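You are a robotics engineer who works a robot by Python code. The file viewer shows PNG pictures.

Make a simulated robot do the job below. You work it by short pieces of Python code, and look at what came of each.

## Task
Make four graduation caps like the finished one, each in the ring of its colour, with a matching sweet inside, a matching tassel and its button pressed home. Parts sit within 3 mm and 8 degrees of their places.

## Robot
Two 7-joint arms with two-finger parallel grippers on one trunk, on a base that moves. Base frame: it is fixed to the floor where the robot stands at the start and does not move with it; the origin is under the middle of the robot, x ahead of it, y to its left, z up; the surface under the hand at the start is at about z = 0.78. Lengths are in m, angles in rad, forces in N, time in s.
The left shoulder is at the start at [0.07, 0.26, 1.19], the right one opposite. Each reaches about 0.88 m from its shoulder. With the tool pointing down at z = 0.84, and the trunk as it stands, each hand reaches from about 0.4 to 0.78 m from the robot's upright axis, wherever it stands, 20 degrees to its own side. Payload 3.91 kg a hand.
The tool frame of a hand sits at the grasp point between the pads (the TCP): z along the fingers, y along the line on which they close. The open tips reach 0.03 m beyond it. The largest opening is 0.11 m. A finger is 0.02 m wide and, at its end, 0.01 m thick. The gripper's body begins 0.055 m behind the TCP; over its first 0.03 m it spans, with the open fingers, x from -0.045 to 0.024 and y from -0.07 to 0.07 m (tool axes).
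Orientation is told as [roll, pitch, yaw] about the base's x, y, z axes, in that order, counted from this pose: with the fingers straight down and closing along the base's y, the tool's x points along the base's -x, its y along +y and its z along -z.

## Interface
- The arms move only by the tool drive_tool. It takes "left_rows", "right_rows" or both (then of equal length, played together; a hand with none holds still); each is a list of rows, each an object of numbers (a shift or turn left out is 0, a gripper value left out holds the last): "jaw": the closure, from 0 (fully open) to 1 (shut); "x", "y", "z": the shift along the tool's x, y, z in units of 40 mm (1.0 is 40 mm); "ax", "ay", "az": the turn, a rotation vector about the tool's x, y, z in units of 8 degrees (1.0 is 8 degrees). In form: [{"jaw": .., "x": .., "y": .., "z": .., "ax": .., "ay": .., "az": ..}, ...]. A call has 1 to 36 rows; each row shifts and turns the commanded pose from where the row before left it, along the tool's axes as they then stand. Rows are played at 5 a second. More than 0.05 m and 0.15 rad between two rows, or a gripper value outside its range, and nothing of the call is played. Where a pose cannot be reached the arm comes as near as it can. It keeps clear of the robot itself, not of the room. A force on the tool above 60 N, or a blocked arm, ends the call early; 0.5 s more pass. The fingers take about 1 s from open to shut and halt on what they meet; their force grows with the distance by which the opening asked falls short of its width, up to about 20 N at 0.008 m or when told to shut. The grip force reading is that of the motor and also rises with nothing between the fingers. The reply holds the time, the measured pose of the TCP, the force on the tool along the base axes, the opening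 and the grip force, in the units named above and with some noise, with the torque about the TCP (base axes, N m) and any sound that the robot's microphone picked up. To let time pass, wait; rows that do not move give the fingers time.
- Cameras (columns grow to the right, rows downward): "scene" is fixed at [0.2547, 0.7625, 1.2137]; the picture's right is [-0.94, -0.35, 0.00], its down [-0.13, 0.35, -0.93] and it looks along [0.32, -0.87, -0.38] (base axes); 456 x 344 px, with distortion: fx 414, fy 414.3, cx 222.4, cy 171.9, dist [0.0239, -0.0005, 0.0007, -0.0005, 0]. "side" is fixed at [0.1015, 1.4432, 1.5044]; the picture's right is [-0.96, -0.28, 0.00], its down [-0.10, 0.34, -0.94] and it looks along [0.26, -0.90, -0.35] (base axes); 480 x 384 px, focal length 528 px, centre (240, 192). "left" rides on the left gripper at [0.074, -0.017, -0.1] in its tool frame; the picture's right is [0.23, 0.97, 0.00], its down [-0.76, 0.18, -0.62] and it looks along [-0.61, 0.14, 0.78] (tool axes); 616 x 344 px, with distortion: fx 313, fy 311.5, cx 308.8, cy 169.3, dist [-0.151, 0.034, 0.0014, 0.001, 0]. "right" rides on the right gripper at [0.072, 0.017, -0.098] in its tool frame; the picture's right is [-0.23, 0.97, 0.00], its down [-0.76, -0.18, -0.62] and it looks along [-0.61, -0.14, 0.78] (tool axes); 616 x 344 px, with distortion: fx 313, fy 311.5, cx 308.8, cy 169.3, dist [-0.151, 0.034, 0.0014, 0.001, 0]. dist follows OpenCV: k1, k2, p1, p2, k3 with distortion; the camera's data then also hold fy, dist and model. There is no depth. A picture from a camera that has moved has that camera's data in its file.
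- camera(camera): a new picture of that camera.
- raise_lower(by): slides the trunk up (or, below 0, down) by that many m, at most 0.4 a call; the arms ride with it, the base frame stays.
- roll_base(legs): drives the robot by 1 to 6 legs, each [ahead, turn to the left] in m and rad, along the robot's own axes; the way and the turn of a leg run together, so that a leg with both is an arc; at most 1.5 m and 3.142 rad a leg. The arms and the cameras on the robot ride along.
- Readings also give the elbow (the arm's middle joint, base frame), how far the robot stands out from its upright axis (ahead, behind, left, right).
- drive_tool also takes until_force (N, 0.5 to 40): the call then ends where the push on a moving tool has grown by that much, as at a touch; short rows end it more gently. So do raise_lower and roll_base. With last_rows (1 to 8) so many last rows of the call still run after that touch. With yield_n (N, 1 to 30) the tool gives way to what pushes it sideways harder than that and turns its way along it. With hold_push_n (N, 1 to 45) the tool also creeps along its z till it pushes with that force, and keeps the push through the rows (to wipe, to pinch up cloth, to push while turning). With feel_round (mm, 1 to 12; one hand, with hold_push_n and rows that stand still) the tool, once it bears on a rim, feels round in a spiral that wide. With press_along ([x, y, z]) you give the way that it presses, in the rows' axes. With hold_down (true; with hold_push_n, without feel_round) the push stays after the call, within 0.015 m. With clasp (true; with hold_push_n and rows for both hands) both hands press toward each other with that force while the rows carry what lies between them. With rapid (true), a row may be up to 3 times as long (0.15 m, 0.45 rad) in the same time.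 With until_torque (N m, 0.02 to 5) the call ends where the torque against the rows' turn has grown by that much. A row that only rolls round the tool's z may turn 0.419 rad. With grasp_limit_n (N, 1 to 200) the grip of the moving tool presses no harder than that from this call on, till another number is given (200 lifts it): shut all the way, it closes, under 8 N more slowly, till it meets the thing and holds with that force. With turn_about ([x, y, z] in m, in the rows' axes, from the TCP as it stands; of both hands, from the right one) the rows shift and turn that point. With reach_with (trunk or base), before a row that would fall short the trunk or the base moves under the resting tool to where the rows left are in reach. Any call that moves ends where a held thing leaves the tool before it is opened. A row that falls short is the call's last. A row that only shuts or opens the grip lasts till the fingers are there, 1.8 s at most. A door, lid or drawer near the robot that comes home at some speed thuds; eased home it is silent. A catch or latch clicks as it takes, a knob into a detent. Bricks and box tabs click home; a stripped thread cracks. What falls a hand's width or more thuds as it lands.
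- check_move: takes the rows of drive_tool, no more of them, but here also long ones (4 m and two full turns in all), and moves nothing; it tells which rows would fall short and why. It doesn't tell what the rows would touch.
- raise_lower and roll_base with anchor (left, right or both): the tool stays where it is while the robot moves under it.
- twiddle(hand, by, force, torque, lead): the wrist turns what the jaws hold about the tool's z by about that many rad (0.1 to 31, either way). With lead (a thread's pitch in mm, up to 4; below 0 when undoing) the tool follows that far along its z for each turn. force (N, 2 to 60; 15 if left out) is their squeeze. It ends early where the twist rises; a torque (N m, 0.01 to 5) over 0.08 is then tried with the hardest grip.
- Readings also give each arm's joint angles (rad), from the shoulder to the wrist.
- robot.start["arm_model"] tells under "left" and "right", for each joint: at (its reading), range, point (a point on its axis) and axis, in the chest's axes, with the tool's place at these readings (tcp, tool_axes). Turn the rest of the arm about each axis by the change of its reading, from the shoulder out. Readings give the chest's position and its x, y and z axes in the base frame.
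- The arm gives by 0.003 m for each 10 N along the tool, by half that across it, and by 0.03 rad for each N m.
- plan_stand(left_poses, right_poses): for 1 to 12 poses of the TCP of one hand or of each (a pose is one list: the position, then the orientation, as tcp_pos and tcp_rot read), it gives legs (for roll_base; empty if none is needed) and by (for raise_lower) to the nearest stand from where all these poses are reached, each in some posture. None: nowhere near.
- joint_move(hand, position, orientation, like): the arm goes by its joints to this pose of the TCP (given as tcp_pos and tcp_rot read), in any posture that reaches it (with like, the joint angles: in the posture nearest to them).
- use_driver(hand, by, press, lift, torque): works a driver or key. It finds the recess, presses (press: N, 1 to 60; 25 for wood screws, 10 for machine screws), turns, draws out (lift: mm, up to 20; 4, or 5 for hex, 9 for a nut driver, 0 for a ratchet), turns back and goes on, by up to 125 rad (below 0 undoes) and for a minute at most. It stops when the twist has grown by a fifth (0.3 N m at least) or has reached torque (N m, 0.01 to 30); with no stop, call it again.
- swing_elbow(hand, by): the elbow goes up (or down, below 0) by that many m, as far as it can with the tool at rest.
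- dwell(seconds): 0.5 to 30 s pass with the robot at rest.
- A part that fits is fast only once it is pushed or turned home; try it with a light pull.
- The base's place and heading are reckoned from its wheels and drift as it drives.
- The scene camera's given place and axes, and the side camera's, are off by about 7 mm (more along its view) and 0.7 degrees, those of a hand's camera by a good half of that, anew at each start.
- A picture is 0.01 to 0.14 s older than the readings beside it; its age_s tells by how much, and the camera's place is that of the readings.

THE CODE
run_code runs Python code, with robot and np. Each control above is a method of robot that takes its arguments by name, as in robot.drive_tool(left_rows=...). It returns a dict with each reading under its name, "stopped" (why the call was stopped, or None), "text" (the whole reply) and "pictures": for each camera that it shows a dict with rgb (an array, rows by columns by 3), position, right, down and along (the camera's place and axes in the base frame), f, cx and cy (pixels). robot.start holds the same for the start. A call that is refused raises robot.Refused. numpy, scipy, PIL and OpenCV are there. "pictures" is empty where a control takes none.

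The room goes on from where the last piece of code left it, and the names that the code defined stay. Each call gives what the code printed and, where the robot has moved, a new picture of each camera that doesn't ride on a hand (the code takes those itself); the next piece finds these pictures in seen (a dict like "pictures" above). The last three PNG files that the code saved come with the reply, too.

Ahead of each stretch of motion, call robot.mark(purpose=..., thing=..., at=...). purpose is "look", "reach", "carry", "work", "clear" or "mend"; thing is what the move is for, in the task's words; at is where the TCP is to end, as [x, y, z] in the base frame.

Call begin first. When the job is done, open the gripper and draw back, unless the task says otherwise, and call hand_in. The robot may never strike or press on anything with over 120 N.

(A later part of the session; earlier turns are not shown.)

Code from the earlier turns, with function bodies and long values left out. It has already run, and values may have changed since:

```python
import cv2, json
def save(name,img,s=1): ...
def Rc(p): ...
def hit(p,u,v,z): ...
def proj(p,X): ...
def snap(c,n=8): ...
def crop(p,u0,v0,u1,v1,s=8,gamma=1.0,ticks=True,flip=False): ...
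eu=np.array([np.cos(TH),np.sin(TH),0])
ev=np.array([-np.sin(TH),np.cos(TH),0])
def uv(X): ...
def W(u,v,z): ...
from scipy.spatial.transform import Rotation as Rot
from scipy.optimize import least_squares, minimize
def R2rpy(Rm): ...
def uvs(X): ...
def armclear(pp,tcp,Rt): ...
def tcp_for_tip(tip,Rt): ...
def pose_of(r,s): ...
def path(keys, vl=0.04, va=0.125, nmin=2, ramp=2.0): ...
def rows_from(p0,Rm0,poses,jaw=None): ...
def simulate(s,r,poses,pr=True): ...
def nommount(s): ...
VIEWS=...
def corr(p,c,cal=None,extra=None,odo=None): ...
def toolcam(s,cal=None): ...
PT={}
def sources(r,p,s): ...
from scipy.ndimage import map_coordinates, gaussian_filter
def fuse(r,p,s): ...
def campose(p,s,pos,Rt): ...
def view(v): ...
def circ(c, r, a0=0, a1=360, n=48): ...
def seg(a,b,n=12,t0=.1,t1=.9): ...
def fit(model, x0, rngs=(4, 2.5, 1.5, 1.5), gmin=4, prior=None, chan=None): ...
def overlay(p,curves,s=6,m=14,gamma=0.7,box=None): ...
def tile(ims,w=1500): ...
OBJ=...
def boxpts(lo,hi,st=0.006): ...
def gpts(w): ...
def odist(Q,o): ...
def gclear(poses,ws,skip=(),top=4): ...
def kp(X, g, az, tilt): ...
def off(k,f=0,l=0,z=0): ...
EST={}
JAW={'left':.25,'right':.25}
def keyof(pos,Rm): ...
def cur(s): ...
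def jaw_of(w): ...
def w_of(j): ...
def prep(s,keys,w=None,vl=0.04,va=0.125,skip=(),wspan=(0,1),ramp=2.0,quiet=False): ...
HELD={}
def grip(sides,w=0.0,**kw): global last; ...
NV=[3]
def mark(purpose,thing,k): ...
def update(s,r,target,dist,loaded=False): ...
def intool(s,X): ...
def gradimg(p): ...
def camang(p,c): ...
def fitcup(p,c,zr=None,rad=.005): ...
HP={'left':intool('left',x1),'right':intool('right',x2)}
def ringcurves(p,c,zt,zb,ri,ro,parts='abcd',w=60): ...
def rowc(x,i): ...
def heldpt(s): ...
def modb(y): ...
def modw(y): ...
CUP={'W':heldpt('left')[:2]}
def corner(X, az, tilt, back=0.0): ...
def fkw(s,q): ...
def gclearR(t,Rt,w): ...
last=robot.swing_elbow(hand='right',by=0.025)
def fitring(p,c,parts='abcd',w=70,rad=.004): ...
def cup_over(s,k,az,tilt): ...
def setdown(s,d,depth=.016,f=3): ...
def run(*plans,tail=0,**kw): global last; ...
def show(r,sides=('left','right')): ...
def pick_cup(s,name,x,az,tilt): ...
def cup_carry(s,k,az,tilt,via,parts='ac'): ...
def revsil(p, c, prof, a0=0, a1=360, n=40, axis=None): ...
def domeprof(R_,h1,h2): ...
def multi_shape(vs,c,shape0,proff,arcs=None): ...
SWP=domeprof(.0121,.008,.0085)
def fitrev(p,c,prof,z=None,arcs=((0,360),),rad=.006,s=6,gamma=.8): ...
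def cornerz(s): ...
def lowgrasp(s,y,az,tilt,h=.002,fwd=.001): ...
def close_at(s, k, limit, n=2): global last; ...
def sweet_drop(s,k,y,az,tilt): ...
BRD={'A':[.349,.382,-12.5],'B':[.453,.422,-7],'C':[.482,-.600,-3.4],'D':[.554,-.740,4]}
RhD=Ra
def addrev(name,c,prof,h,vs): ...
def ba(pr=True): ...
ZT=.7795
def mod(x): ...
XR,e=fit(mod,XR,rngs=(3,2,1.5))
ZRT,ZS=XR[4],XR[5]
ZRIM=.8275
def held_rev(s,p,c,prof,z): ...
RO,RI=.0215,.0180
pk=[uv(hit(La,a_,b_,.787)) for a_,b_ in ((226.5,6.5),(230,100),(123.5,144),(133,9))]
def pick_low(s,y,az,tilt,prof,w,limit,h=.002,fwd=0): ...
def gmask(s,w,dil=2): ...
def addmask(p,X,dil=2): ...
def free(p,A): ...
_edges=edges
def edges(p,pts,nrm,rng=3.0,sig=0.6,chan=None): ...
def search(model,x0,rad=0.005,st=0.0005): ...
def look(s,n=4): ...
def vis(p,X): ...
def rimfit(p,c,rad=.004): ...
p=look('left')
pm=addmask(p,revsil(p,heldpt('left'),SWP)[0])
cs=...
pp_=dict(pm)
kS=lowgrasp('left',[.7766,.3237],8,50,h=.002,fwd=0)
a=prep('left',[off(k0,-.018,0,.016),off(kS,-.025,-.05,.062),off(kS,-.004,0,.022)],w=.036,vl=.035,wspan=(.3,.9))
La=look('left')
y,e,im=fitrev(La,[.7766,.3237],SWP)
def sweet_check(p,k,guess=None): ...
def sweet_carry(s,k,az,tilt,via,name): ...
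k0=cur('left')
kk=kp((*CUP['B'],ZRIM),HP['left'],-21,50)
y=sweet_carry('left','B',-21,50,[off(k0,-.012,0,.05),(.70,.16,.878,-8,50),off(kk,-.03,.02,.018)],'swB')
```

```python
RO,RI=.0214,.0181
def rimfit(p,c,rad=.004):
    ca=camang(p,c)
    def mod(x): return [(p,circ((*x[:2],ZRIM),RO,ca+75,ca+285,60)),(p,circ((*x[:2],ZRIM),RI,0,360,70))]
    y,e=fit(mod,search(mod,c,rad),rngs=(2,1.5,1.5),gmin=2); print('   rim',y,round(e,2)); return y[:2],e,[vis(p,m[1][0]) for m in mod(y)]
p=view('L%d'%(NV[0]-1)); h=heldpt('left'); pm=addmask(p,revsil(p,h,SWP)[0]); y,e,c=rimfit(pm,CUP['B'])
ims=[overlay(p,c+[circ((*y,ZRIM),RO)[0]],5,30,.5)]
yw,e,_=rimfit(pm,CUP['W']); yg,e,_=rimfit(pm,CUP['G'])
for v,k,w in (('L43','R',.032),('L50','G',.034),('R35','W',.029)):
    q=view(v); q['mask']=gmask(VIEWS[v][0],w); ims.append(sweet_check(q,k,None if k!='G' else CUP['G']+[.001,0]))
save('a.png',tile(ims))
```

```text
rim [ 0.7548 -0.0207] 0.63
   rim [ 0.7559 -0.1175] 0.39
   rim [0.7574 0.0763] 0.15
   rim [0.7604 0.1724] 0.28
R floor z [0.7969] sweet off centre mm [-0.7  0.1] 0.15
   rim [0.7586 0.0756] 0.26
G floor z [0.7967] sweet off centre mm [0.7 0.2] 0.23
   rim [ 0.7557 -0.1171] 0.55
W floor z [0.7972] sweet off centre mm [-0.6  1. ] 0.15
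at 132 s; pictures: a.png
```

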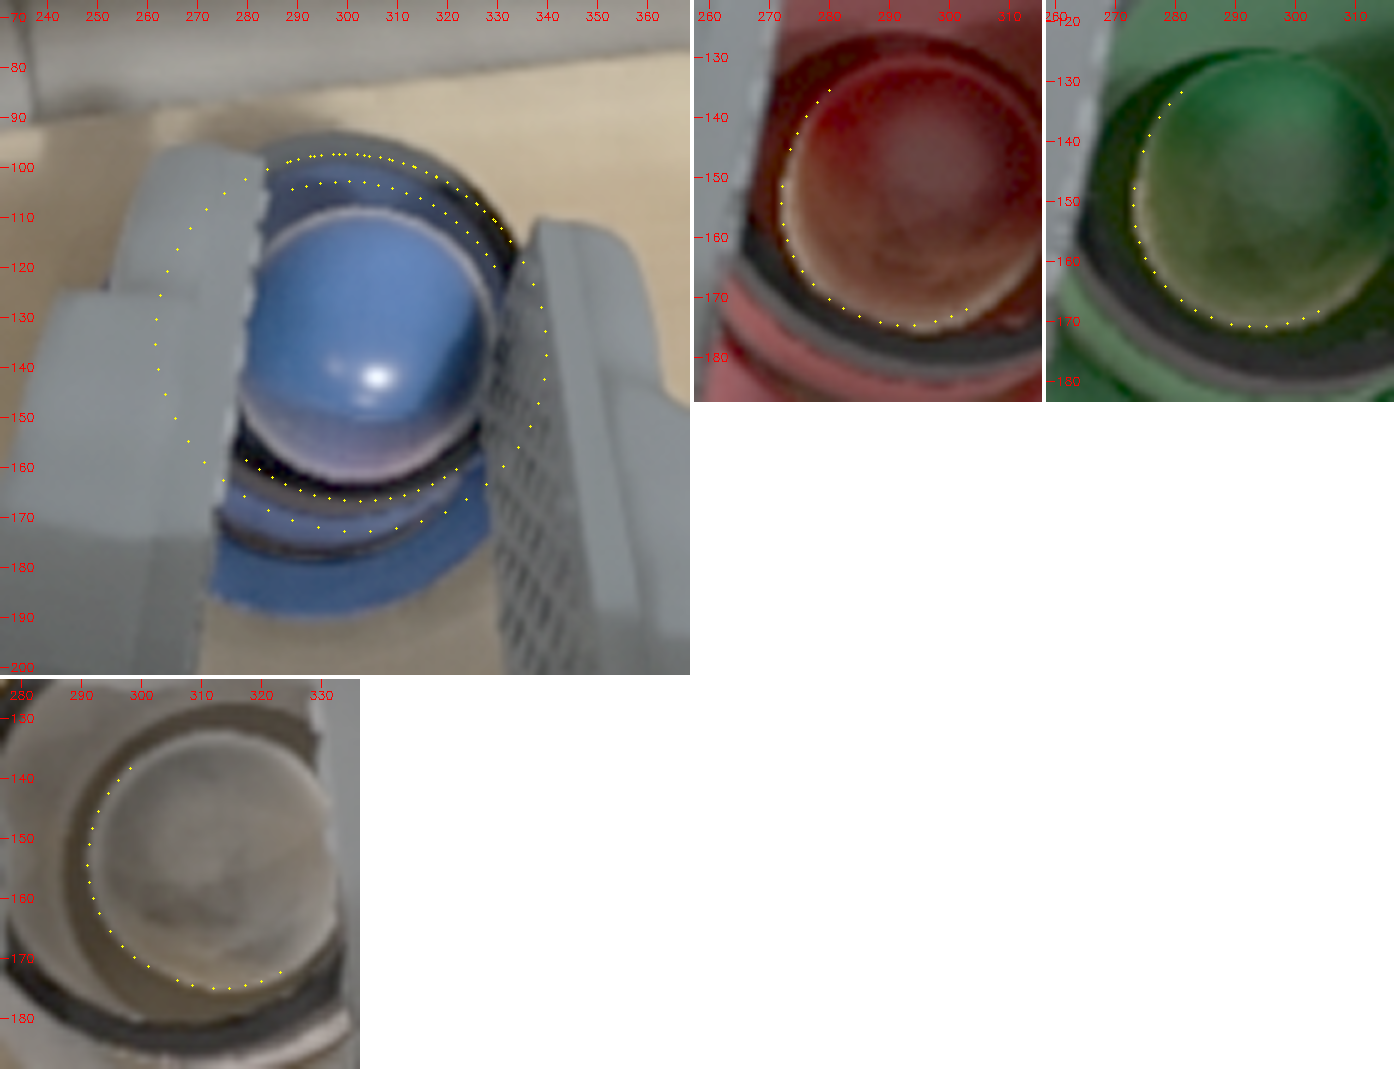

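```python
ca=camang(pm,CUP['B'])
mod=lambda x:[(pm,circ((*x[:2],ZRIM),RO,ca+100,ca+260,50)),(pm,circ((*x[:2],ZRIM),RI,ca+100,ca+260,50))]
y,e=fit(mod,[.7574,-.0213],rngs=(2,1.5,1.5),gmin=2,prior=lambda x:(x-[.757,-.0208])/.0007); print(y,e)
assert np.linalg.norm(y-[.757,-.021])<.002
kk=kp((*y,ZRIM+.0005),HP['left'],-21,50)
a=prep('left',[off(kk,-.002,0,.005),kk],vl=.008,quiet=True); run(a,until_force=2.5); grip(['left'],w=.032)
p=look('left'); CUP['B']=(CUP['B']+y)/2; im=sweet_check(p,'B')
save('a.png',tile([crop(p,230,70,380,210,4,.6),im]))
# boards, from the earlier pictures
def sq(p,x,z,half,n=14):
    a=np.radians(x[2]); d=np.array([np.cos(a),np.sin(a)]); l=np.array([-d[1],d[0]]); C=[np.array(x[:2])+half*(i*d+j*l) for i,j in ((1,1),(1,-1),(-1,-1),(-1,1))]
    return [(p,seg((*C[i],z),(*C[(i+1)%4],z),n,.08,.92)) for i in range(4)]
for nm in 'AB':
    C=np.array([uv(PT[nm+str(i)]) for i in range(1,5)]); c=C.mean(0); d=C[3]-C[2]+C[0]-C[1]
    BRD[nm]=[c[0],c[1],np.degrees(np.arctan2(d[1],d[0]))]; print(nm,BRD[nm],c[2],[np.linalg.norm(C[i]-C[(i+1)%4]) for i in range(4)])
q=view(RhD['name']); q['mask']=gmask('right',.031); q2=view('R24')
mod=lambda x:sq(q,[x[0],x[1],x[2]*1000],x[3],x[4])+sq(q2,[x[5],x[6],x[2]*1000],x[3],x[4])
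x,e=fit(mod,[.5535,-.7393,.004,.7885,.0287,.5535,-.7393],prior=lambda x:[(x[0]-x[5])/.001,(x[1]-x[6])/.001,(x[3]-.7885)/.001]); print(x,e)
save('b.png',tile([overlay(q,[m[1][0] for m in mod(x)[:4]],5,10,.5),overlay(q2,[m[1][0] for m in mod(x)[4:]],6,10,.5)]))
```

```text
[ 0.7578 -0.0204] 0.21319009420082843
t 133.3 stopped:  chest z 1.0884
  left [  0.741   -0.0157   0.8571 -21.2081  50.134 ] F [0.0, -0.3, 0.0] open 0.0241 grip 7.6 q [ 1.44  0.02 -1.53  1.09 -0.72 -0.55 -1.25] elb [0.43 0.27 1.04]
   resid left [-0.8 -0.6  0.1] mrad [-3.  -0.6 -6.1]
t 134.1 stopped:  chest z 1.0884
  left [  0.7401  -0.0157   0.856  -21.2081  50.134 ] F [-0.4, 0.8, 0.5] open 0.0285 grip 0.1 q [ 1.44  0.02 -1.53  1.08 -0.72 -0.55 -1.25] elb [0.43 0.27 1.04]
   rim [ 0.7578 -0.0213] 0.24
B floor z [0.7952] sweet off centre mm [-0.7  0.3] 0.6
A [np.float64(0.34661140586079653), np.float64(0.3817042797971589), np.float64(-12.513349898856848)] 0.7883063405505982 [np.float64(0.05642137535527773), np.float64(0.05763064264728888), np.float64(0.05689123199572842), np.float64(0.058230027530021794)]
B [np.float64(0.45087324891511316), np.float64(0.4212934255907515), np.float64(-7.114114448959327)] 0.7882743951270199 [np.float64(0.056218542696639055), np.float64(0.05789637502258711), np.float64(0.057066695912231354), np.float64(0.05711136842219082)]
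[ 0.5536 -0.7392  0.0037  0.7886  0.0291  0.5539 -0.7392] 0.12171761860608915
at 134 s; pictures: scene, side, a.png, b.png
```

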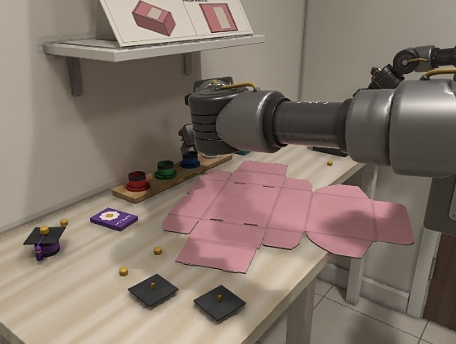

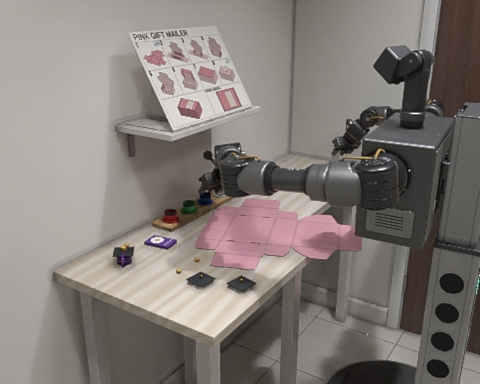

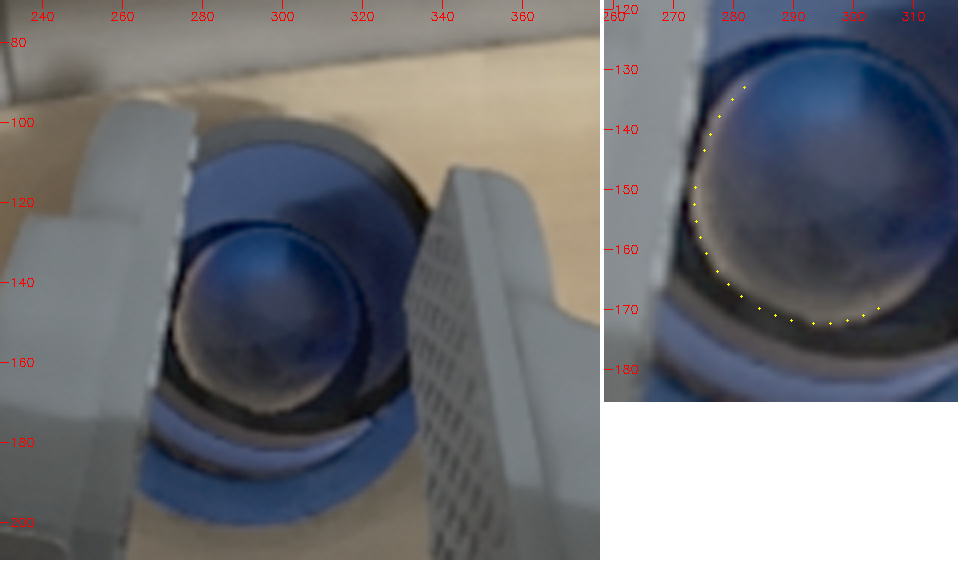

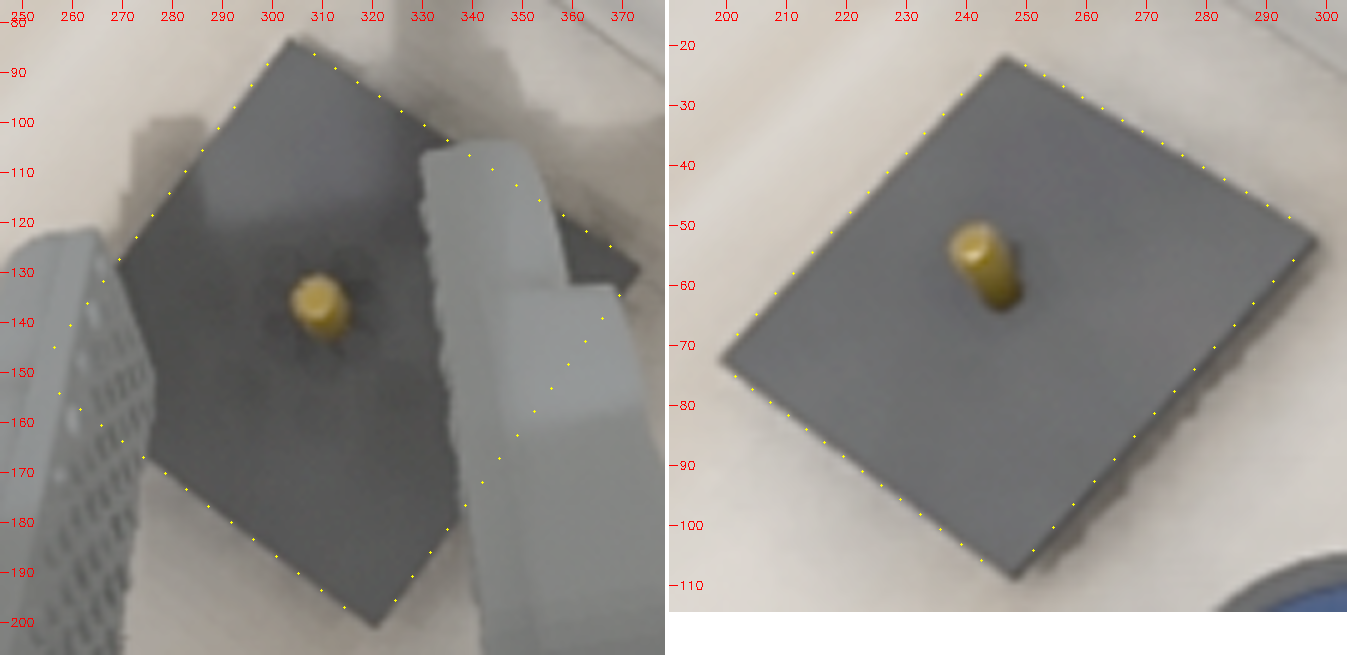

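```python
ZB=.7886; HALF=.0289; PHI=-0.6
BRD['D']=[.5536,-.7392,3.7]; BRD['C']=[.4809,-.600,-3.4]
for nm in 'ABCD': OBJ['brd'+nm]=('c',*BRD[nm][:2],.04,ZB); OBJ['pin'+nm]=('c',*BRD[nm][:2],.003,.8005)
def pingrasp(s,y,az,tilt,h=.0025): return kp((y[0],y[1],ZB+h),(-.0093,0,.03),az,tilt)
k0=cur('left'); kB=pingrasp('left',BRD['B'],-20,50)
mark('clear','blue sweet',off(kB,-.006,0,.026))
a=prep('left',[off(k0,-.02,0,.018),(.58,.25,.885,-20,50),off(kB,-.006,0,.026)],w=.024,wspan=(.3,.9)); print(gclear([kB],.024))
kA=pingrasp('left',BRD['A'],-40,50)
simulate('left',last,np.vstack([a['ps'],path([off(kB,-.006,0,.026),kB,off(kB,0,0,.06),(.70,.1,.88,-12,50)]),path([(.70,.1,.88,-12,50),(.5,.33,.89,-28,50),off(kA,0,0,.03),kA]),path([kA,off(kA,0,0,.06),(.70,.2,.88,-27,50)])])[::2])
kD=pingrasp('right',BRD['D'],-40,48)
b=prep('right',[off(kD,-.003,0,.018)],w=.024,vl=.012)
run(a,b)
def fitboard(p,b,z,rad=.005,half=None):
    m=lambda x: sq(p,[x[0],x[1],x[2]*1000],z,HALF if half is None else x[3],20)
    x0=[b[0],b[1],b[2]/1000]+([] if half is None else [HALF])
    x,e=fit(m,search(m,x0,rad),rngs=(2.5,2,1.5),gmin=2); c=[vis(p,q[1][0]) for q in m(x)]; x[2]*=1000; return x,e,c
ims=[]
for s,nm in (('left','B'),('right','D')):
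    p=look(s); x,e,c=fitboard(p,BRD[nm],ZB,half=True); print(nm,x,e); BRD[nm]=list(x[:3]); ims.append(overlay(p,c,4,20,.5))
save('a.png',tile(ims))
```

```text
left 17 rows; arm ('shelf', 0.032) hand [('f:cupB', 10.6), ('f:pinB', 19.6), ('f:brdB', 28.3), ('f:cupG', 35.3)]
[('f:brdB', 2.3), ('f:pinB', 9.0), ('f:table', 11.4), ('b:pinA', 18.0)]
0 [  0.736  -0.014   0.865 -21.113  50.042] e 0.000 [ 1.45  0.03 -1.52  1.11 -0.75 -0.57 -1.23] [0.43 0.27 1.05] ('shelf', 0.035)
3 [  0.628   0.164   0.884 -20.239  50.009] e 0.000 [ 1.43  0.58 -1.43  1.87 -0.96 -0.69 -1.  ] [0.37 0.47 1.05] ('shelf', 0.093)
6 [  0.504   0.35    0.871 -20.     50.   ] e 0.000 [ 1.29  1.22 -1.38  2.25 -0.74 -0.53 -1.26] [0.18 0.62 1.05] ('table', 0.111)
9 [  0.435   0.427   0.83  -20.     50.   ] e 0.000 [ 1.08  1.52 -1.46  2.26 -0.37 -0.38 -1.59] [0.07 0.64 1.07] ('table', 0.069)
12 [  0.552   0.282   0.88  -16.453  50.   ] e 0.000 [ 1.34  0.94 -1.35  2.17 -0.98 -0.69 -1.  ] [0.27 0.57 1.04] ('table', 0.119)
15 [  0.694   0.108   0.88  -12.186  50.   ] e 0.000 [ 1.42  0.32 -1.41  1.53 -0.98 -0.77 -0.99] [0.41 0.38 1.04] ('shelf', 0.043)
18 [  0.615   0.223   0.888 -19.003  50.   ] e 0.000 [ 1.39  0.73 -1.36  1.94 -0.97 -0.65 -1.06] [0.33 0.51 1.04] ('shelf', 0.109)
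21 [  0.439   0.357   0.884 -32.473  50.   ] e 0.000 [ 1.2   1.42 -1.3   2.36 -0.67 -0.29 -1.46] [0.11 0.64 1.07] ('table', 0.123)
24 [  0.334   0.393   0.827 -40.     50.   ] e 0.000 [ 0.96  1.72 -1.52  2.4  -0.25 -0.1  -1.93] [0.   0.64 1.1 ] ('table', 0.067)
27 [  0.49    0.31    0.88  -34.443  50.   ] e 0.000 [ 1.17  1.19 -1.2   2.26 -0.8  -0.35 -1.42] [0.18 0.62 1.03] ('table', 0.119)
30 [  0.691   0.205   0.88  -27.31   50.   ] e 0.000 [ 1.32  0.6  -1.24  1.57 -0.86 -0.45 -1.47] [0.36 0.48 1.02] ('shelf', 0.055)
right 4 rows; arm ('rwall', 0.076) hand [('f:pinD', 12.8), ('f:brdD', 20.4), ('f:table', 29.5), ('b:rwall', 30.4)]
t 138.0 stopped:  chest z 1.0914
  left [  0.432    0.4276   0.844  -20.0821  49.8483] F [0.0, 0.9, 0.3] open 0.0251 grip 0.1 q [ 1.08  1.54 -1.41  2.29 -0.42 -0.37 -1.56] elb [0.06 0.64 1.08]
  right [  0.5395  -0.7263   0.836  -39.7268  47.9567] F [-0.4, -0.4, -0.4] open 0.0243 grip 0.0 q [ 1.4   1.54 -1.66  1.55 -0.65 -0.55 -0.99] elb [ 0.16 -0.63  1.08]
   resid left [ 1.8 -0.9  0.7] mrad [ 5.6 -0.8 -1.8]
   resid right [ 0.3  0.7 -0.2] mrad [0.9 0.  5.2]
B [ 0.4503  0.4221 -8.0976  0.0291] 0.06666092576343438
D [ 0.5529 -0.7401  3.5399  0.0293] 0.08629859181842853
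at 138 s; pictures: scene, side, a.png
```

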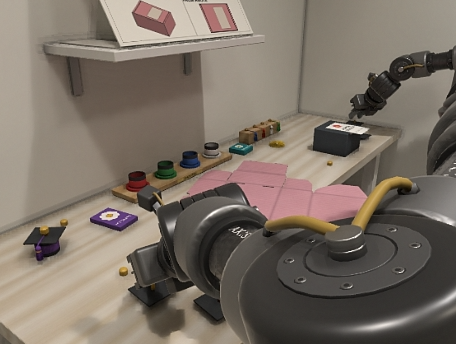

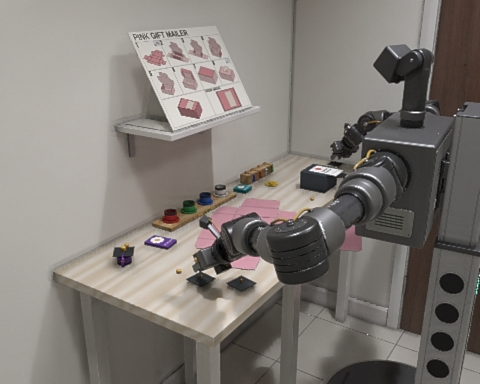

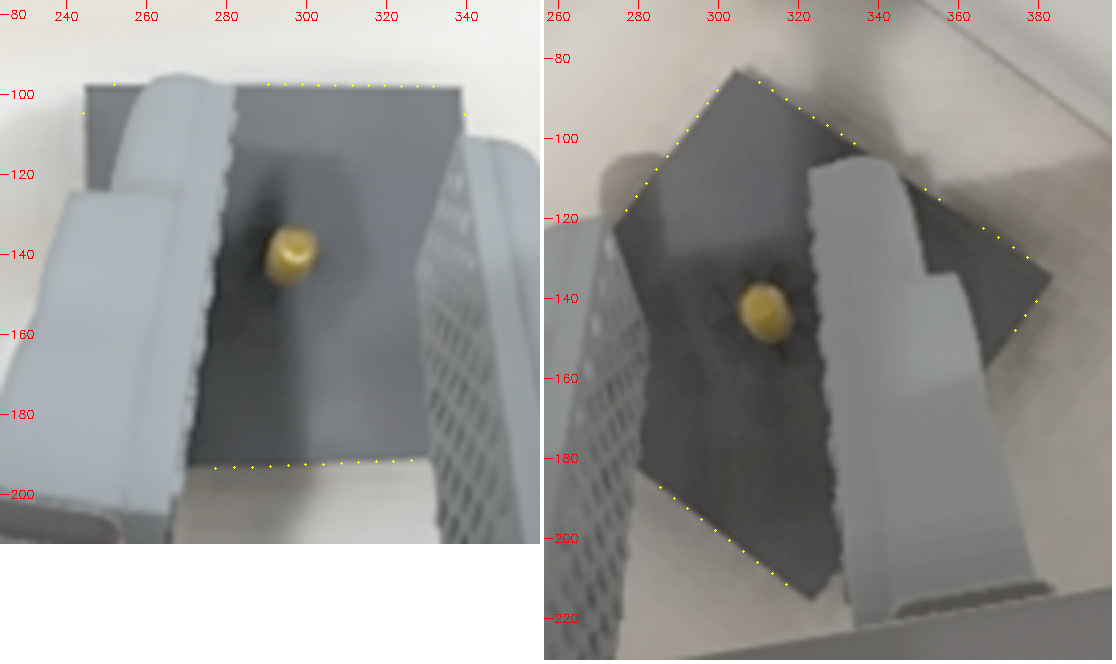

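```python
HALF=.0291
kB=pingrasp('left',BRD['B'],-20,50); kD=pingrasp('right',BRD['D'],-40,48)
mark('reach','boards',kD)
a=prep('left',[off(kB,0,0,.012),kB],w=.018,vl=.008); b=prep('right',[off(kD,0,0,.010),kD],w=.018,vl=.008)
r=run(a,b,until_force=2.5); print(cornerz('left'),cornerz('right'))
ok=not r['stopped']; ims=[]
for s,nm in (('left','B'),('right','D')):
    p=look(s); x,e,c=fitboard(p,BRD[nm],ZB,.003); t=intool(s,(*x[:2],ZB+.0025)); print(nm,x,e,t); ok&=e<.3 and abs(t[1])<.0025; BRD[nm]=list(x)
YAW={}
def held_board(s,p,b,z):
    x,e,c=fitboard(p,b,z,.003); HP[s]=intool(s,(*x[:2],z)); YAW[s]=x[2]-cur(s)[3]; print(s,'board',x,round(e,2),HP[s],'yaw in hand',YAW[s]); return overlay(p,c,4,20,.5)
if ok:
    grip(['left','right'],grasp_limit_n=15)
    for s,nm in (('left','B'),('right','D')): ims.append(held_board(s,look(s),BRD[nm],ZB))
    save('a.png',tile(ims))
```

```text
left 6 rows; arm ('table', 0.057) hand [('f:brdB', 2.3), ('f:pinB', 5.7), ('f:table', 11.4), ('b:pinA', 18.1)]
right 5 rows; arm ('table', 0.06) hand [('f:brdD', 2.4), ('f:pinD', 5.1), ('f:table', 11.5), ('b:rwall', 27.6)]
t 140.4 stopped: stopped in row 6 (right hand): the force on the tool changed by as much as was asked; the comma chest z 1.0914
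  left [  0.4325   0.4284   0.817  -20.1632  50.0195] F [-0.3, 0.4, -1.3] open 0.0191 grip 0.1 q [ 1.01  1.52 -1.45  2.25 -0.31 -0.38 -1.64] elb [0.07 0.64 1.07]
  right [  0.54    -0.7295   0.8188 -39.8838  48.1858] F [0.6, 0.9, 1.0] open 0.0189 grip 0.1 q [ 1.36  1.53 -1.68  1.53 -0.57 -0.54 -1.  ] elb [ 0.16 -0.63  1.08]
   resid left [-1.2  0.5 -0.1] mrad [-2.4  0.4 -3.2]
   resid right [-0.5  0.1  0. ] mrad [-3.1 -2.   3.9]
0.7910572189555658 0.7916070561624775
B [ 0.4516  0.4216 -8.1712] 0.0954381648535691 [-0.0081  0.      0.0313]
D [ 0.5535 -0.7402  2.9834] 0.25856538771274395 [-0.0093 -0.0004  0.0308]
at 140 s; pictures: scene, side
```

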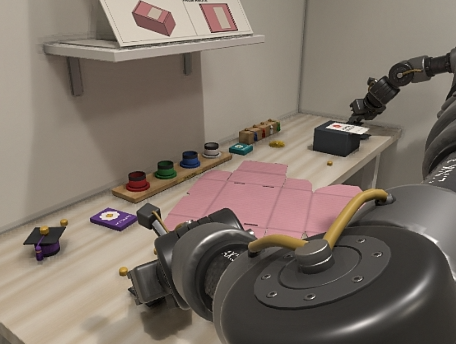

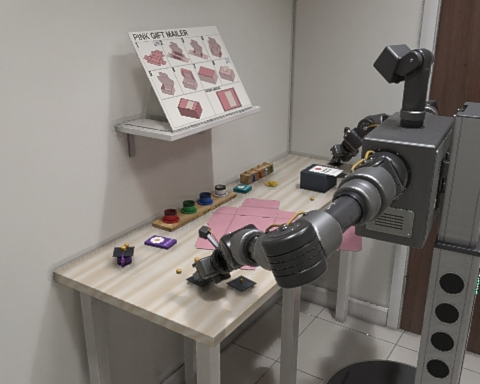

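```python
kl_=off(cur('left'),.0018,0,.0003); kr_=off(cur('right'),.0006,.0004,.0012)
last=robot.drive_tool(left_rows=rows_from(*EST['left'],[kl_])+[{'jaw':1.0}],right_rows=rows_from(*EST['right'],[kr_])+[{'jaw':1.0}],grasp_limit_n=15); show(last)
ims=[]
for s,nm,k in (('left','B',kl_),('right','D',kr_)):
    update(s,last,k,.002); JAW[s]=1.0; HELD[s]=last[s+'_opening']
    p=look(s); ims.append(held_board(s,p,BRD[nm],ZB)); print(fitboard(p,BRD[nm],ZB,.003,True)[:2])
save('a.png',tile(ims))
```

```text
t 141.4 stopped:  chest z 1.0914
  left [  0.4341   0.4273   0.8194 -20.1632  50.0195] F [0.2, -1.3, 0.7] open 0.0049 grip 20.1 q [ 1.01  1.51 -1.45  2.24 -0.32 -0.38 -1.64] elb [0.07 0.64 1.06]
  right [  0.5412  -0.7303   0.8193 -39.8838  48.1858] F [0.3, 0.4, 0.4] open 0.0047 grip 18.6 q [ 1.36  1.52 -1.68  1.52 -0.58 -0.54 -1.  ] elb [ 0.16 -0.63  1.08]
   resid left [-0.7  0.2  1.3] mrad [-2.1  0.4 -1.1]
left board [ 0.4512  0.4217 -8.1777] 0.07 [-0.0119 -0.0001  0.0321] yaw in hand 11.912725328970994
(array([ 0.4513,  0.4218, -8.2258,  0.0291]), 0.06604066708387074)
   resid right [-0.  -0.4 -0.5] mrad [-1.8 -2.   2.7]
right board [ 0.5533 -0.7401  3.5432] 0.23 [-0.0125 -0.      0.0324] yaw in hand 43.41209192539107
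(array([ 0.5531, -0.7399,  3.6714,  0.0293]), 0.0636847152905931)
at 141 s; pictures: scene, side, a.png
```

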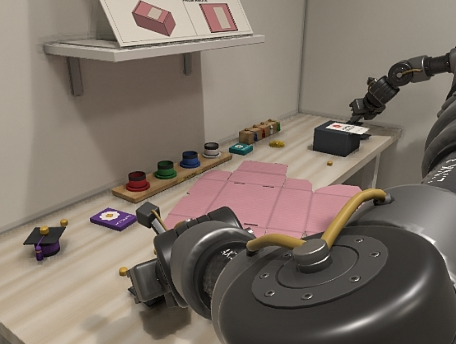

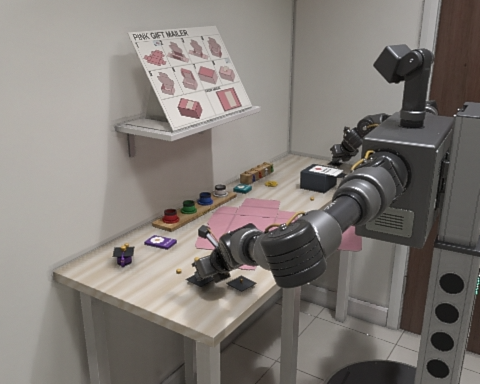

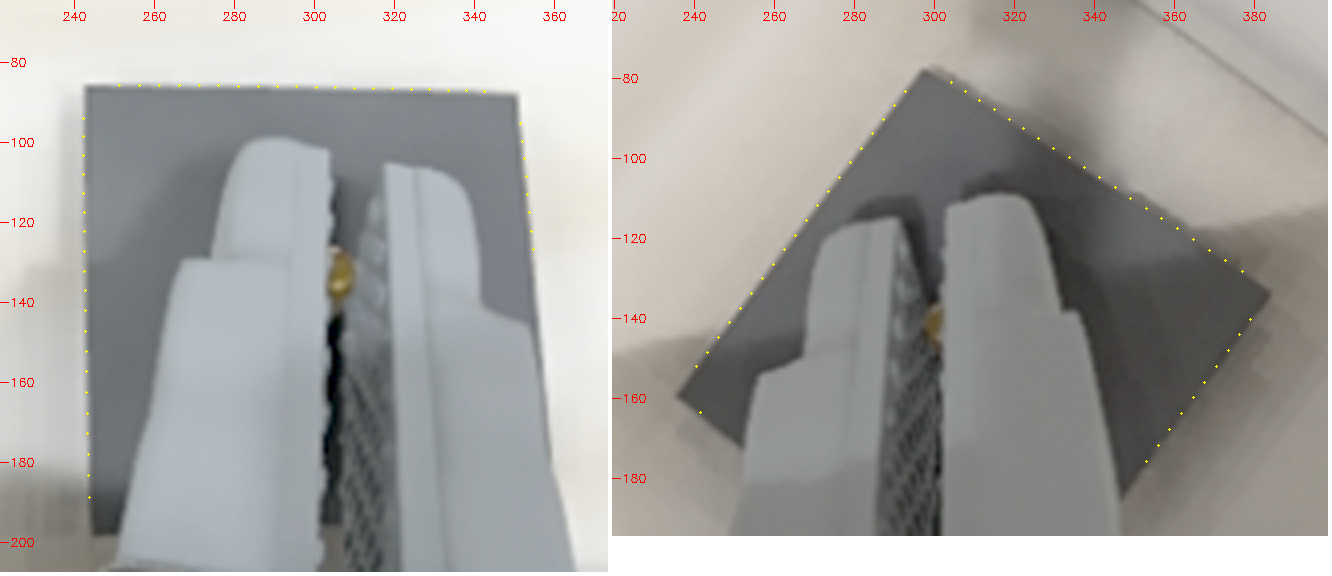

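```python
ZBT=ZRIM+.003
for n_ in ('brdD','pinD','brdB','pinB'): del OBJ[n_]
def boardpts(s,z0=0):
    h=heldpt(s); return np.vstack([c[1][0] for c in sq(None,[h[0],h[1],cur(s)[3]+YAW[s]],h[2],HALF+.004,6)])
def board_pose(s,y,tilt):
    az=PHI-YAW[s]; az=(az+30)%90-30
    return kp((*y,ZBT),HP[s],az,tilt)
kk=board_pose('right',CUP['W'],48); kh=kk+[-.035,-.055,.03,-3,0]; print(kk)
a=prep('right',[off(cur('right'),0,0,.055),(.60,-.50,.915,-10,48),(.66,-.29,.905,24,48),kh])
wc=simulate('right',last,np.vstack([a['ps'],path([kh,off(kk,0,0,.014),kk])])); print(wc,gclear([kk],.02))
```

```text
[ 0.7451 -0.1278  0.8615 45.9879 48.    ]
right 18 rows; arm ('table', 0.071) hand [('f:table', 22.9), ('b:rwall', 27.2), ('f:rwall', 36.4), ('b:brdC', 47.9)]
0 [  0.541  -0.73    0.83  -39.869  48.126] e 0.000 [ 1.38  1.53 -1.66  1.53 -0.62 -0.54 -1.  ] [ 0.16 -0.63  1.08] ('table', 0.071)
3 [  0.555  -0.673   0.897 -32.827  48.084] e 0.000 [ 1.51  1.54 -1.54  1.69 -0.89 -0.56 -0.98] [ 0.16 -0.63  1.09] ('rwall', 0.092)
6 [  0.585  -0.559   0.912 -18.041  48.016] e 0.000 [ 1.55  1.45 -1.51  1.88 -0.96 -0.56 -0.95] [ 0.19 -0.62  1.09] ('box', 0.084)
9 [ 0.615 -0.443  0.914 -1.367 48.   ] e 0.000 [ 1.55  1.31 -1.5   1.96 -0.94 -0.52 -1.01] [ 0.24 -0.6   1.09] ('box', 0.081)
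12 [ 0.647 -0.328  0.908 17.541 48.   ] e 0.000 [ 1.52  1.12 -1.5   1.91 -0.84 -0.41 -1.18] [ 0.3  -0.57  1.08] ('box', 0.079)
15 [ 0.691 -0.217  0.897 36.645 48.   ] e 0.000 [ 1.5   0.88 -1.51  1.69 -0.75 -0.21 -1.44] [ 0.37 -0.51  1.08] ('shelf', 0.113)
18 [ 0.714 -0.177  0.891 43.306 48.   ] e 0.000 [ 1.5   0.77 -1.53  1.54 -0.73 -0.1  -1.55] [ 0.4  -0.47  1.07] ('shelf', 0.092)
21 [ 0.745 -0.128  0.868 45.988 48.   ] e 0.000 [ 1.47  0.61 -1.55  1.35 -0.68 -0.05 -1.62] [ 0.43 -0.42  1.06] ('shelf', 0.068)
22 [ 0.745 -0.128  0.861 45.988 48.   ] e 0.000 [ 1.46  0.61 -1.55  1.34 -0.67 -0.05 -1.63] [ 0.43 -0.42  1.06] ('shelf', 0.073)
('shelf', 0.068) [('f:cupW', 6.8), ('f:ringW', 32.9), ('f:stand', 38.3), ('f:wall', 41.9)]
at 141 s; pictures: none, as the robot has not moved
```

```python
mark('carry','board for the white cap',kk); run(a)
p=look('right'); h=heldpt('right'); im=held_board('right',p,[h[0],h[1],cur('right')[3]+YAW['right']],h[2])
pm=addmask(p,boardpts('right')); cs=[]; M1={}
for k in 'WB': y,e,c=rimfit(pm,CUP[k]); cs+=c; M1[k]=y; print(k,y-CUP[k])
save('a.png',tile([overlay(p,cs,4,20,.6),im,crop(p,0,0,616,230,2)]))
```

```text
t 145.4 stopped:  chest z 1.0938
  right [ 0.7079 -0.1816  0.8921 43.3774 48.0139] F [0.1, 0.9, 0.2] open 0.0047 grip 18.4 q [ 1.49  0.78 -1.5   1.57 -0.74 -0.11 -1.55] elb [ 0.39 -0.47  1.07]
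   resid right [-1.9  1.1  1.1] mrad [-0.1 -0.3  6.6]
right board [ 0.7205 -0.1715 86.6976] 0.19 [-0.0126 -0.0001  0.0323] yaw in hand 43.52122876604913
   rim [ 0.7565 -0.118 ] 0.4
W [ 0.0005 -0.0016]
   rim [ 0.7572 -0.0213] 0.23
B [-0.0002 -0.0009]
at 145 s; pictures: scene, side, a.png
```

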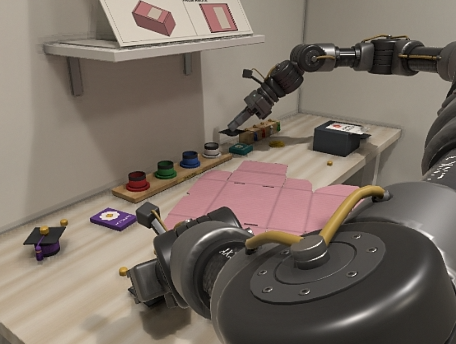

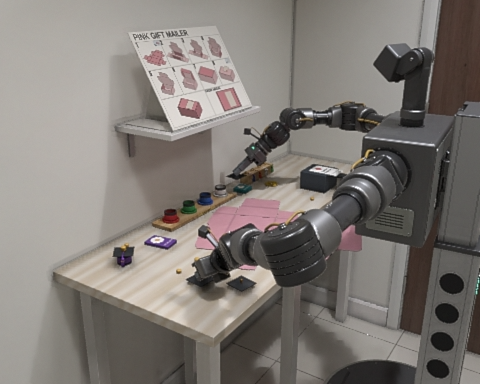

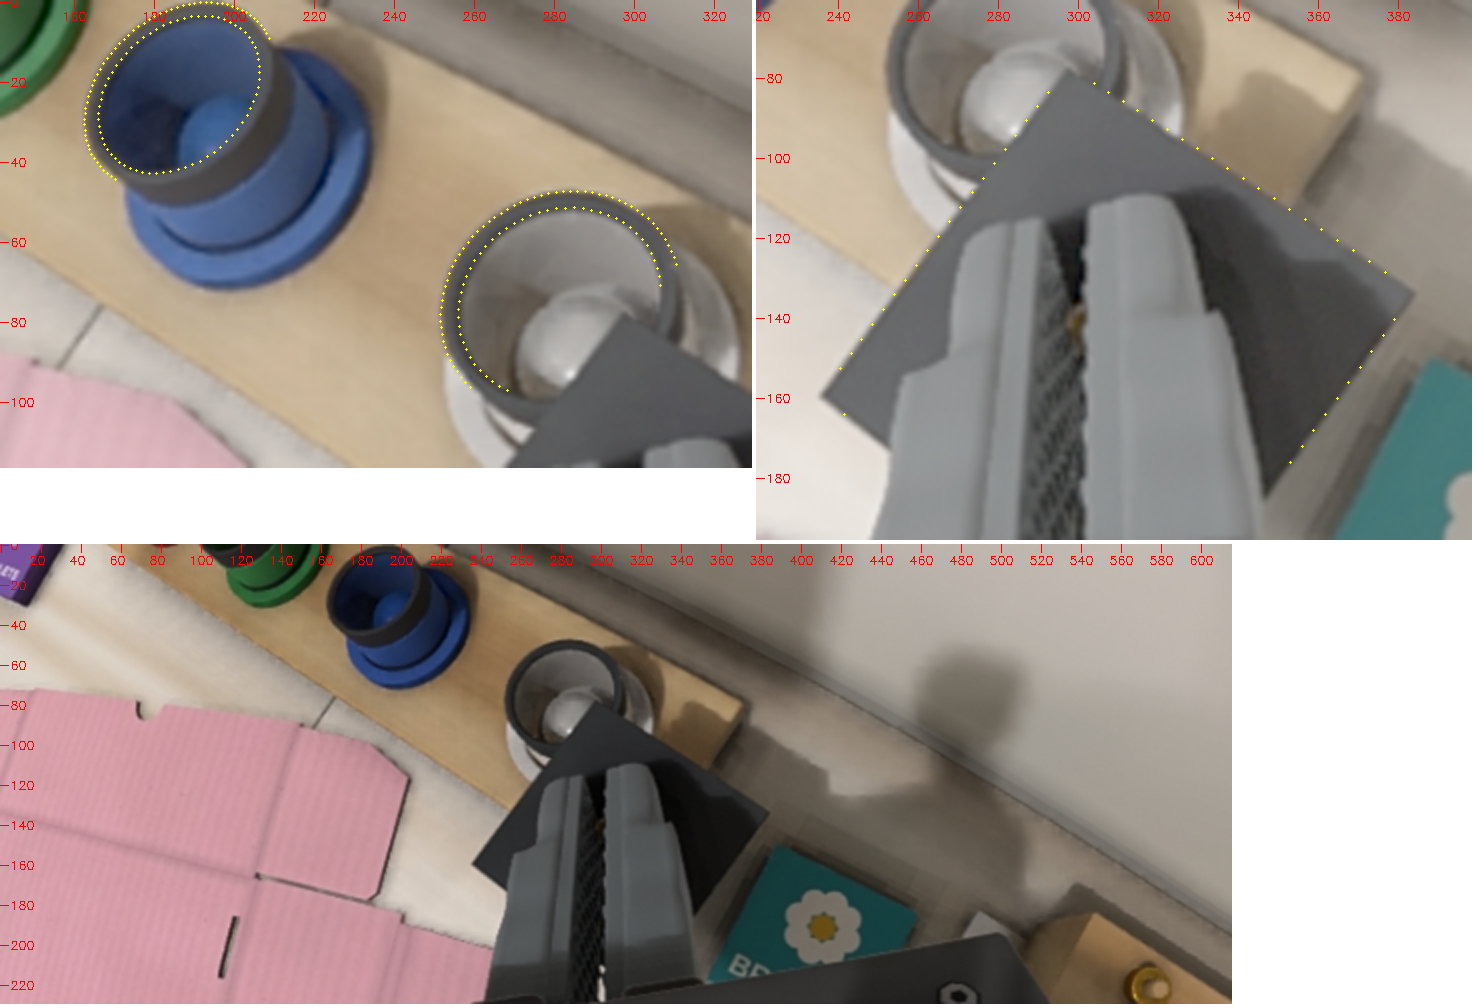

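```python
def shifted(p,x):
    # move the hand by x[:3] and turn it by x[3:] about the TCP
    t=p['tool'][0]; Rr=Rot.from_rotvec(x[3:6]).as_matrix(); q=dict(p); q['position']=t+x[:3]+Rr@(p['position']-t); q['right'],q['down'],q['along']=Rc(p)@Rr.T; q['tool']=(t+x[:3],Rr@p['tool'][1]); return q
def mapcurves(p,p0,cups,rings,rims='WBGR',rngs_='WBGR',ro=None,ri=None,rr=None):
    o=[]
    for k in 'WBGR':
        A=proj(p0,W(*CUP[k],ZRIM))[0]; d=(W(*CUP[k],ZRIM)-p0['position']); 
        if not(0<A[0]<616 and -10<A[1]<300) or d@p0['along']<0.55*np.linalg.norm(d): continue
        ca=camang(p0,CUP[k])
        if k in rims: o+=[(p,circ((*cups[k],ZRIM),ro or RO,ca+85,ca+275,24)),(p,circ((*cups[k],ZRIM),ri or RI,0,360,36))]
        if k in rngs_: o+=[(p,circ((*rings[k],ZS),rr or RR,ca-60,ca+60,16))]
    return o
RR=.029; SG=np.r_[[.001]*3,[.004]*3]
def masked(v,w,held=None):
    p=view(v); p['mask']=gmask(VIEWS[v][0],w)
    if held is not None:
        t,Rt=p['tool']; p=addmask(p,revsil(p,uv(t+Rt@np.array(held)),SWP)[0],4)
    return p
mv=[masked('L41',.0243,(-.0124,0,.03)),masked('L47',.0243,(-.011,0,.032)),masked('R33',.0243,(-.012,0,.03)),masked('L54',.0243,(-.011,0,.032)),masked('L50',.034),masked('L43',.032),pm]
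def unp(x): return {k:x[2*i:2*i+2] for i,k in enumerate('WBGR')},{k:rowc(x[8:12],i) for i,k in enumerate('WBGR')}
def mod(x):
    cu,ri=unp(x); o=[]
    for j,p in enumerate(mv): o+=mapcurves(shifted(p,x[15+6*j:21+6*j]),p,cu,ri,ro=x[12],ri=x[13],rr=x[14])
    return o
x0=np.r_[np.concatenate([CUP[k] for k in 'WBGR']),XR[:4],RO,RI,RR,np.zeros(6*len(mv))]
x,e=fit(mod,x0,rngs=(4,3,2,1.5),gmin=2,prior=lambda x:(x[15:].reshape(-1,6)/SG).ravel()*.7); print(e,x[12:15]); print(np.round(x[15:].reshape(-1,6)*1000,1))
CUP,RING=unp(x); RO,RI,RR=x[12:15]; print({k:(CUP[k],np.round(1000*(CUP[k]-RING[k]),1)) for k in CUP})
def localize(p,rims='WBGR',rings='WBGR',extra=None):
    m=lambda x: mapcurves(shifted(p,x),p,CUP,RING,rims,rings)+(extra(shifted(p,x)) if extra else [])
    x,e=fit(m,np.zeros(6),rngs=(4,3,2,1.5),gmin=2,prior=lambda x:x/SG*.7); print('   loc',np.round(1000*uv(x[:3]),1),np.round(1000*x[3:],1),round(e,2)); q=shifted(p,x)
    return q,[vis(q,c[1][0]) for c in m(x)]
def heldmap(q,s): return uv(q['tool'][0]+q['tool'][1]@HP[s])
q,cs=localize(pm); d=heldmap(q,'right')-heldpt('right'); print(d)
kk=board_pose('right',CUP['W']-d[:2],48)
a=prep('right',[off(kk,-.012,0,.018),off(kk,0,0,.0105)],vl=.02); run(a)
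p=look('right'); pm=addmask(p,boardpts('right')); q,cs=localize(pm,'BGR'); h=heldmap(q,'right'); print('board',h,'cup-board mm',1000*(CUP['W']-h[:2]))
save('a.png',tile([overlay(q,cs,3,20,.6),crop(p,0,0,616,230,2)]))
```

```text
0.24684600452626437 [0.0204 0.0172 0.028 ]
[[ -0.2  -4.8  -7.5   1.4   5.1  -1.6]
 [  0.1  -0.1  -7.9  -0.1  12.2  -1. ]
 [  2.9  10.   -6.9  -0.3   8.6  -0.4]
 [  0.8   2.8  -7.1   6.6  13.9   1.6]
 [ -1.5   0.1  -7.3  -0.3   6.1  -0.5]
 [ -2.3  -4.3  -6.9   2.9   6.5   2.8]
 [  3.6  13.9  -3.8  -8.   31.6 -10.4]]
{'W': (array([ 0.7534, -0.1082]), array([ 0.2, -0.6])), 'B': (array([ 0.7549, -0.0161]), array([ 0.4, -0.6])), 'G': (array([0.7547, 0.0765]), array([-1. , -0.1])), 'R': (array([0.7571, 0.1685]), array([ 0.1, -0.2]))}
   loc [ 4.4 11.  -4.5] [-0.2 23.8 23.3] 0.31
[ 0.0034  0.0111 -0.0048]
right 6 rows; arm ('shelf', 0.069) hand [('f:cupW', 17.3), ('f:ringW', 43.4), ('f:stand', 48.8), ('b:wall', 49.8)]
t 146.9 stopped:  chest z 1.0938
  right [ 0.7394 -0.1306  0.8722 45.3106 47.8421] F [-0.3, 0.1, 0.6] open 0.0047 grip 18.2 q [ 1.46  0.62 -1.52  1.38 -0.7  -0.08 -1.61] elb [ 0.43 -0.42  1.06]
   resid right [-0.4  0.4  0.1] mrad [ 0.7  2.6 -7.6]
   loc [ 0.7 10.4 -7.4] [-0.  16.1  2.4] 0.27
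board [ 0.75   -0.1089  0.8334] cup-board mm [3.4087 0.635 ]
at 147 s; pictures: scene, side, a.png
```

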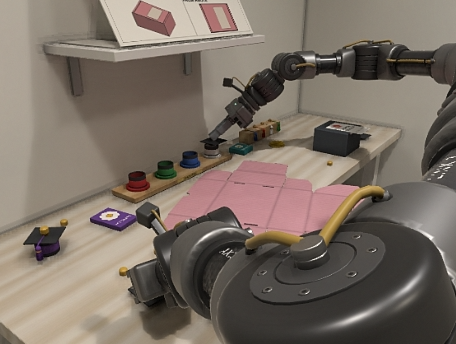

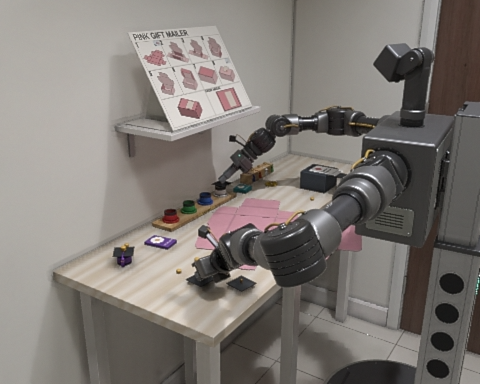

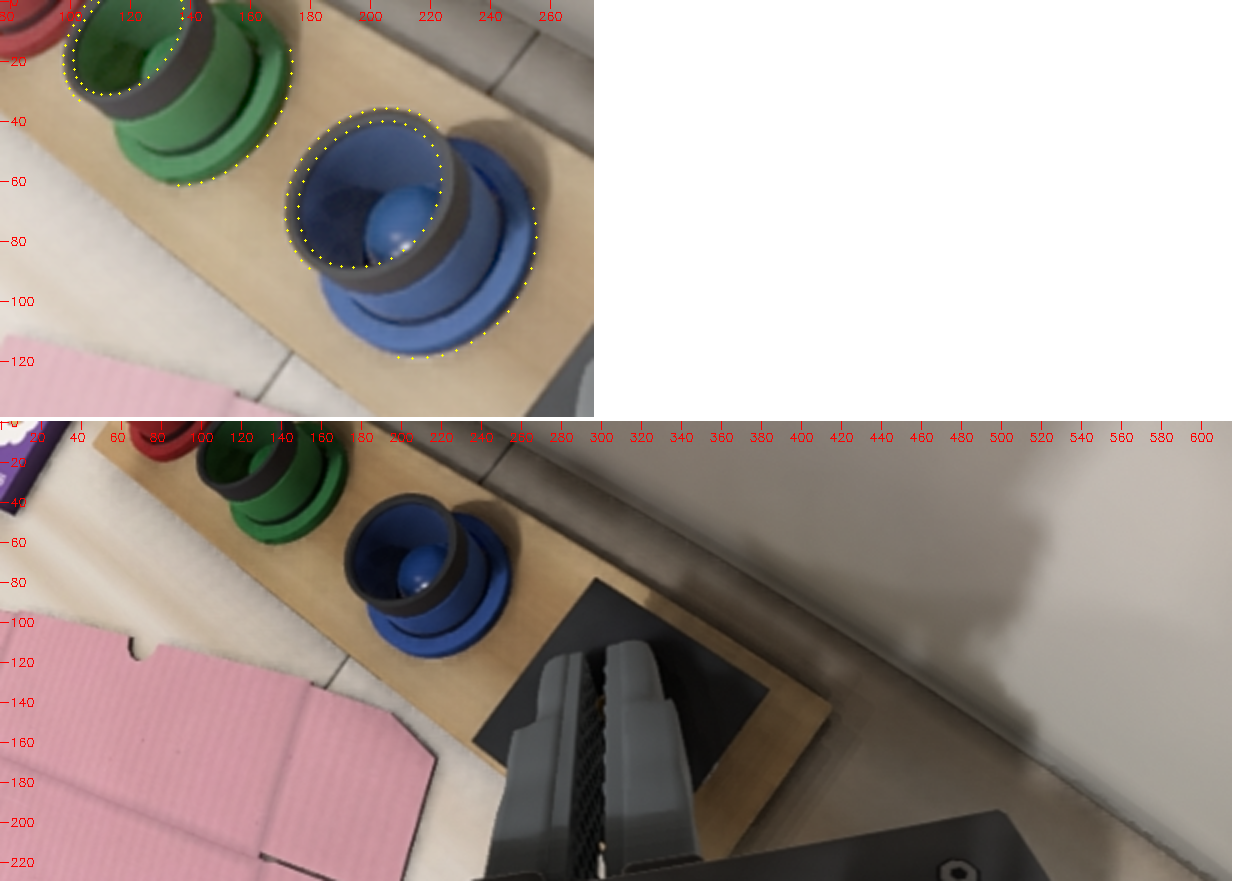

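```python
def fit(model,x0,rngs=(4,2.5,1.5,1.5),gmin=4,prior=None,chan=None,fs=.4):
    x=np.array(x0,float)
    for rg in rngs:
        tg=[]
        for p,(X,Tn) in model(x):
            a=proj(p,X); t=proj(p,X+1e-4*Tn)-a; t/=np.linalg.norm(t,axis=1)[:,None]+1e-12; nr=np.stack([-t[:,1],t[:,0]],1)
            d,g=edges(p,a,nr,rg,chan=chan); tg.append((a+d[:,None]*nr,nr,np.clip(g/(3*gmin),0,1)*(g>gmin)))
        f=max(fs,rg/4)
        def raw(x): return np.concatenate([w*((proj(p,X)-a)*nr).sum(1) for (p,(X,_)),(a,nr,w) in zip(model(x),tg)])
        def res(x):
            r=raw(x); r=np.sign(r)*f*np.sqrt(np.log1p((r/f)**2))
            return r if prior is None else np.r_[r,np.atleast_1d(prior(x))]
        x=least_squares(res,x,x_scale=0.001,max_nfev=15).x
    e=raw(x); e=e[e!=0]; return x,float(np.median(np.abs(e)))
CUP={'W':np.array([.7562,-.1175]),'B':np.array([.7573,-.021]),'G':np.array([.7582,.0757]),'R':np.array([.7602,.1723])}
RO,RI,RR=.0214,.0181,.029; ZRB=ZS
def mapcurves(p,p0,cups,rings,rims='WBGR',rngs_='WBGR',ro=None,ri=None,rr=None,zb=None,zr=None):
    o=[]
    for k in 'WBGR':
        A=proj(p0,W(*CUP[k],ZRIM))[0]; d=(W(*CUP[k],ZRIM)-p0['position']); 
        if not(0<A[0]<616 and -10<A[1]<300) or d@p0['along']<0.55*np.linalg.norm(d): continue
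        ca=camang(p0,CUP[k])
        if k in rims: o+=[(p,circ((*cups[k],zr or ZRIM),ro or RO,ca+85,ca+275,24)),(p,circ((*cups[k],zr or ZRIM),ri or RI,0,360,36))]
        if k in rngs_: o+=[(p,circ((*rings[k],zb or ZRB),rr or RR,ca-60,ca+60,16))]
    return o
def mod(x):
    cu,ri=unp(x); o=[]
    for j,p in enumerate(mv): o+=mapcurves(shifted(p,x[17+6*j:23+6*j]),p,cu,ri,ro=x[12],ri=x[13],rr=x[14],zb=x[15],zr=x[16])
    return o
x0=np.r_[np.concatenate([CUP[k] for k in 'WBGR']),XR[:4],RO,RI,RR,ZS,ZRIM,np.zeros(6*len(mv))]
x,e=fit(mod,x0,rngs=(4,3,2,1.5),gmin=2,prior=lambda x:(x[17:].reshape(-1,6)/SG).ravel()*1.2); print(e,x[8:17]); print(np.round(x[17:].reshape(-1,6)*1000,1))
print({k:(unp(x)[0][k],np.round(1000*(unp(x)[0][k]-unp(x)[1][k]),1)) for k in CUP}); XM=x
save('a.png',tile([overlay(q_,[vis(q_,m[1][0]) for m in mod(x) if m[0]['rgb'] is q_['rgb']],3,8,.6) for q_ in [shifted(mv[j],x[17+6*j:23+6*j]) for j in (1,2,6)]],1700))
```

```text
0.26155299411608735 [ 0.7562 -0.1168  0.0013  0.0964  0.0214  0.018   0.0291  0.7946  0.8278]
[[ 0.5 -0.2  0.2  0.7 -0.4 -1. ]
 [-0.5  0.8 -0.4 -0.9  2.  -0.4]
 [ 0.3 -0.6  0.2 -0.4  0.1 -0.1]
 [ 0.2 -0.4  0.1 -0.   0.3  0.5]
 [-0.6  0.2 -0.2 -0.5  0.7 -0.4]
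 [-0.1 -0.2  0.   0.7  0.4  1.8]
 [ 0.1  0.5  0.2 -0.4  0.5 -1.3]]
{'W': (array([ 0.7562, -0.1176]), array([ 0. , -0.8])), 'B': (array([ 0.7578, -0.0212]), array([ 0.3, -0.8])), 'G': (array([0.7577, 0.0758]), array([-1.1, -0.2])), 'R': (array([0.7602, 0.1723]), array([ 0.2, -0.1]))}
at 147 s; pictures: a.png
```

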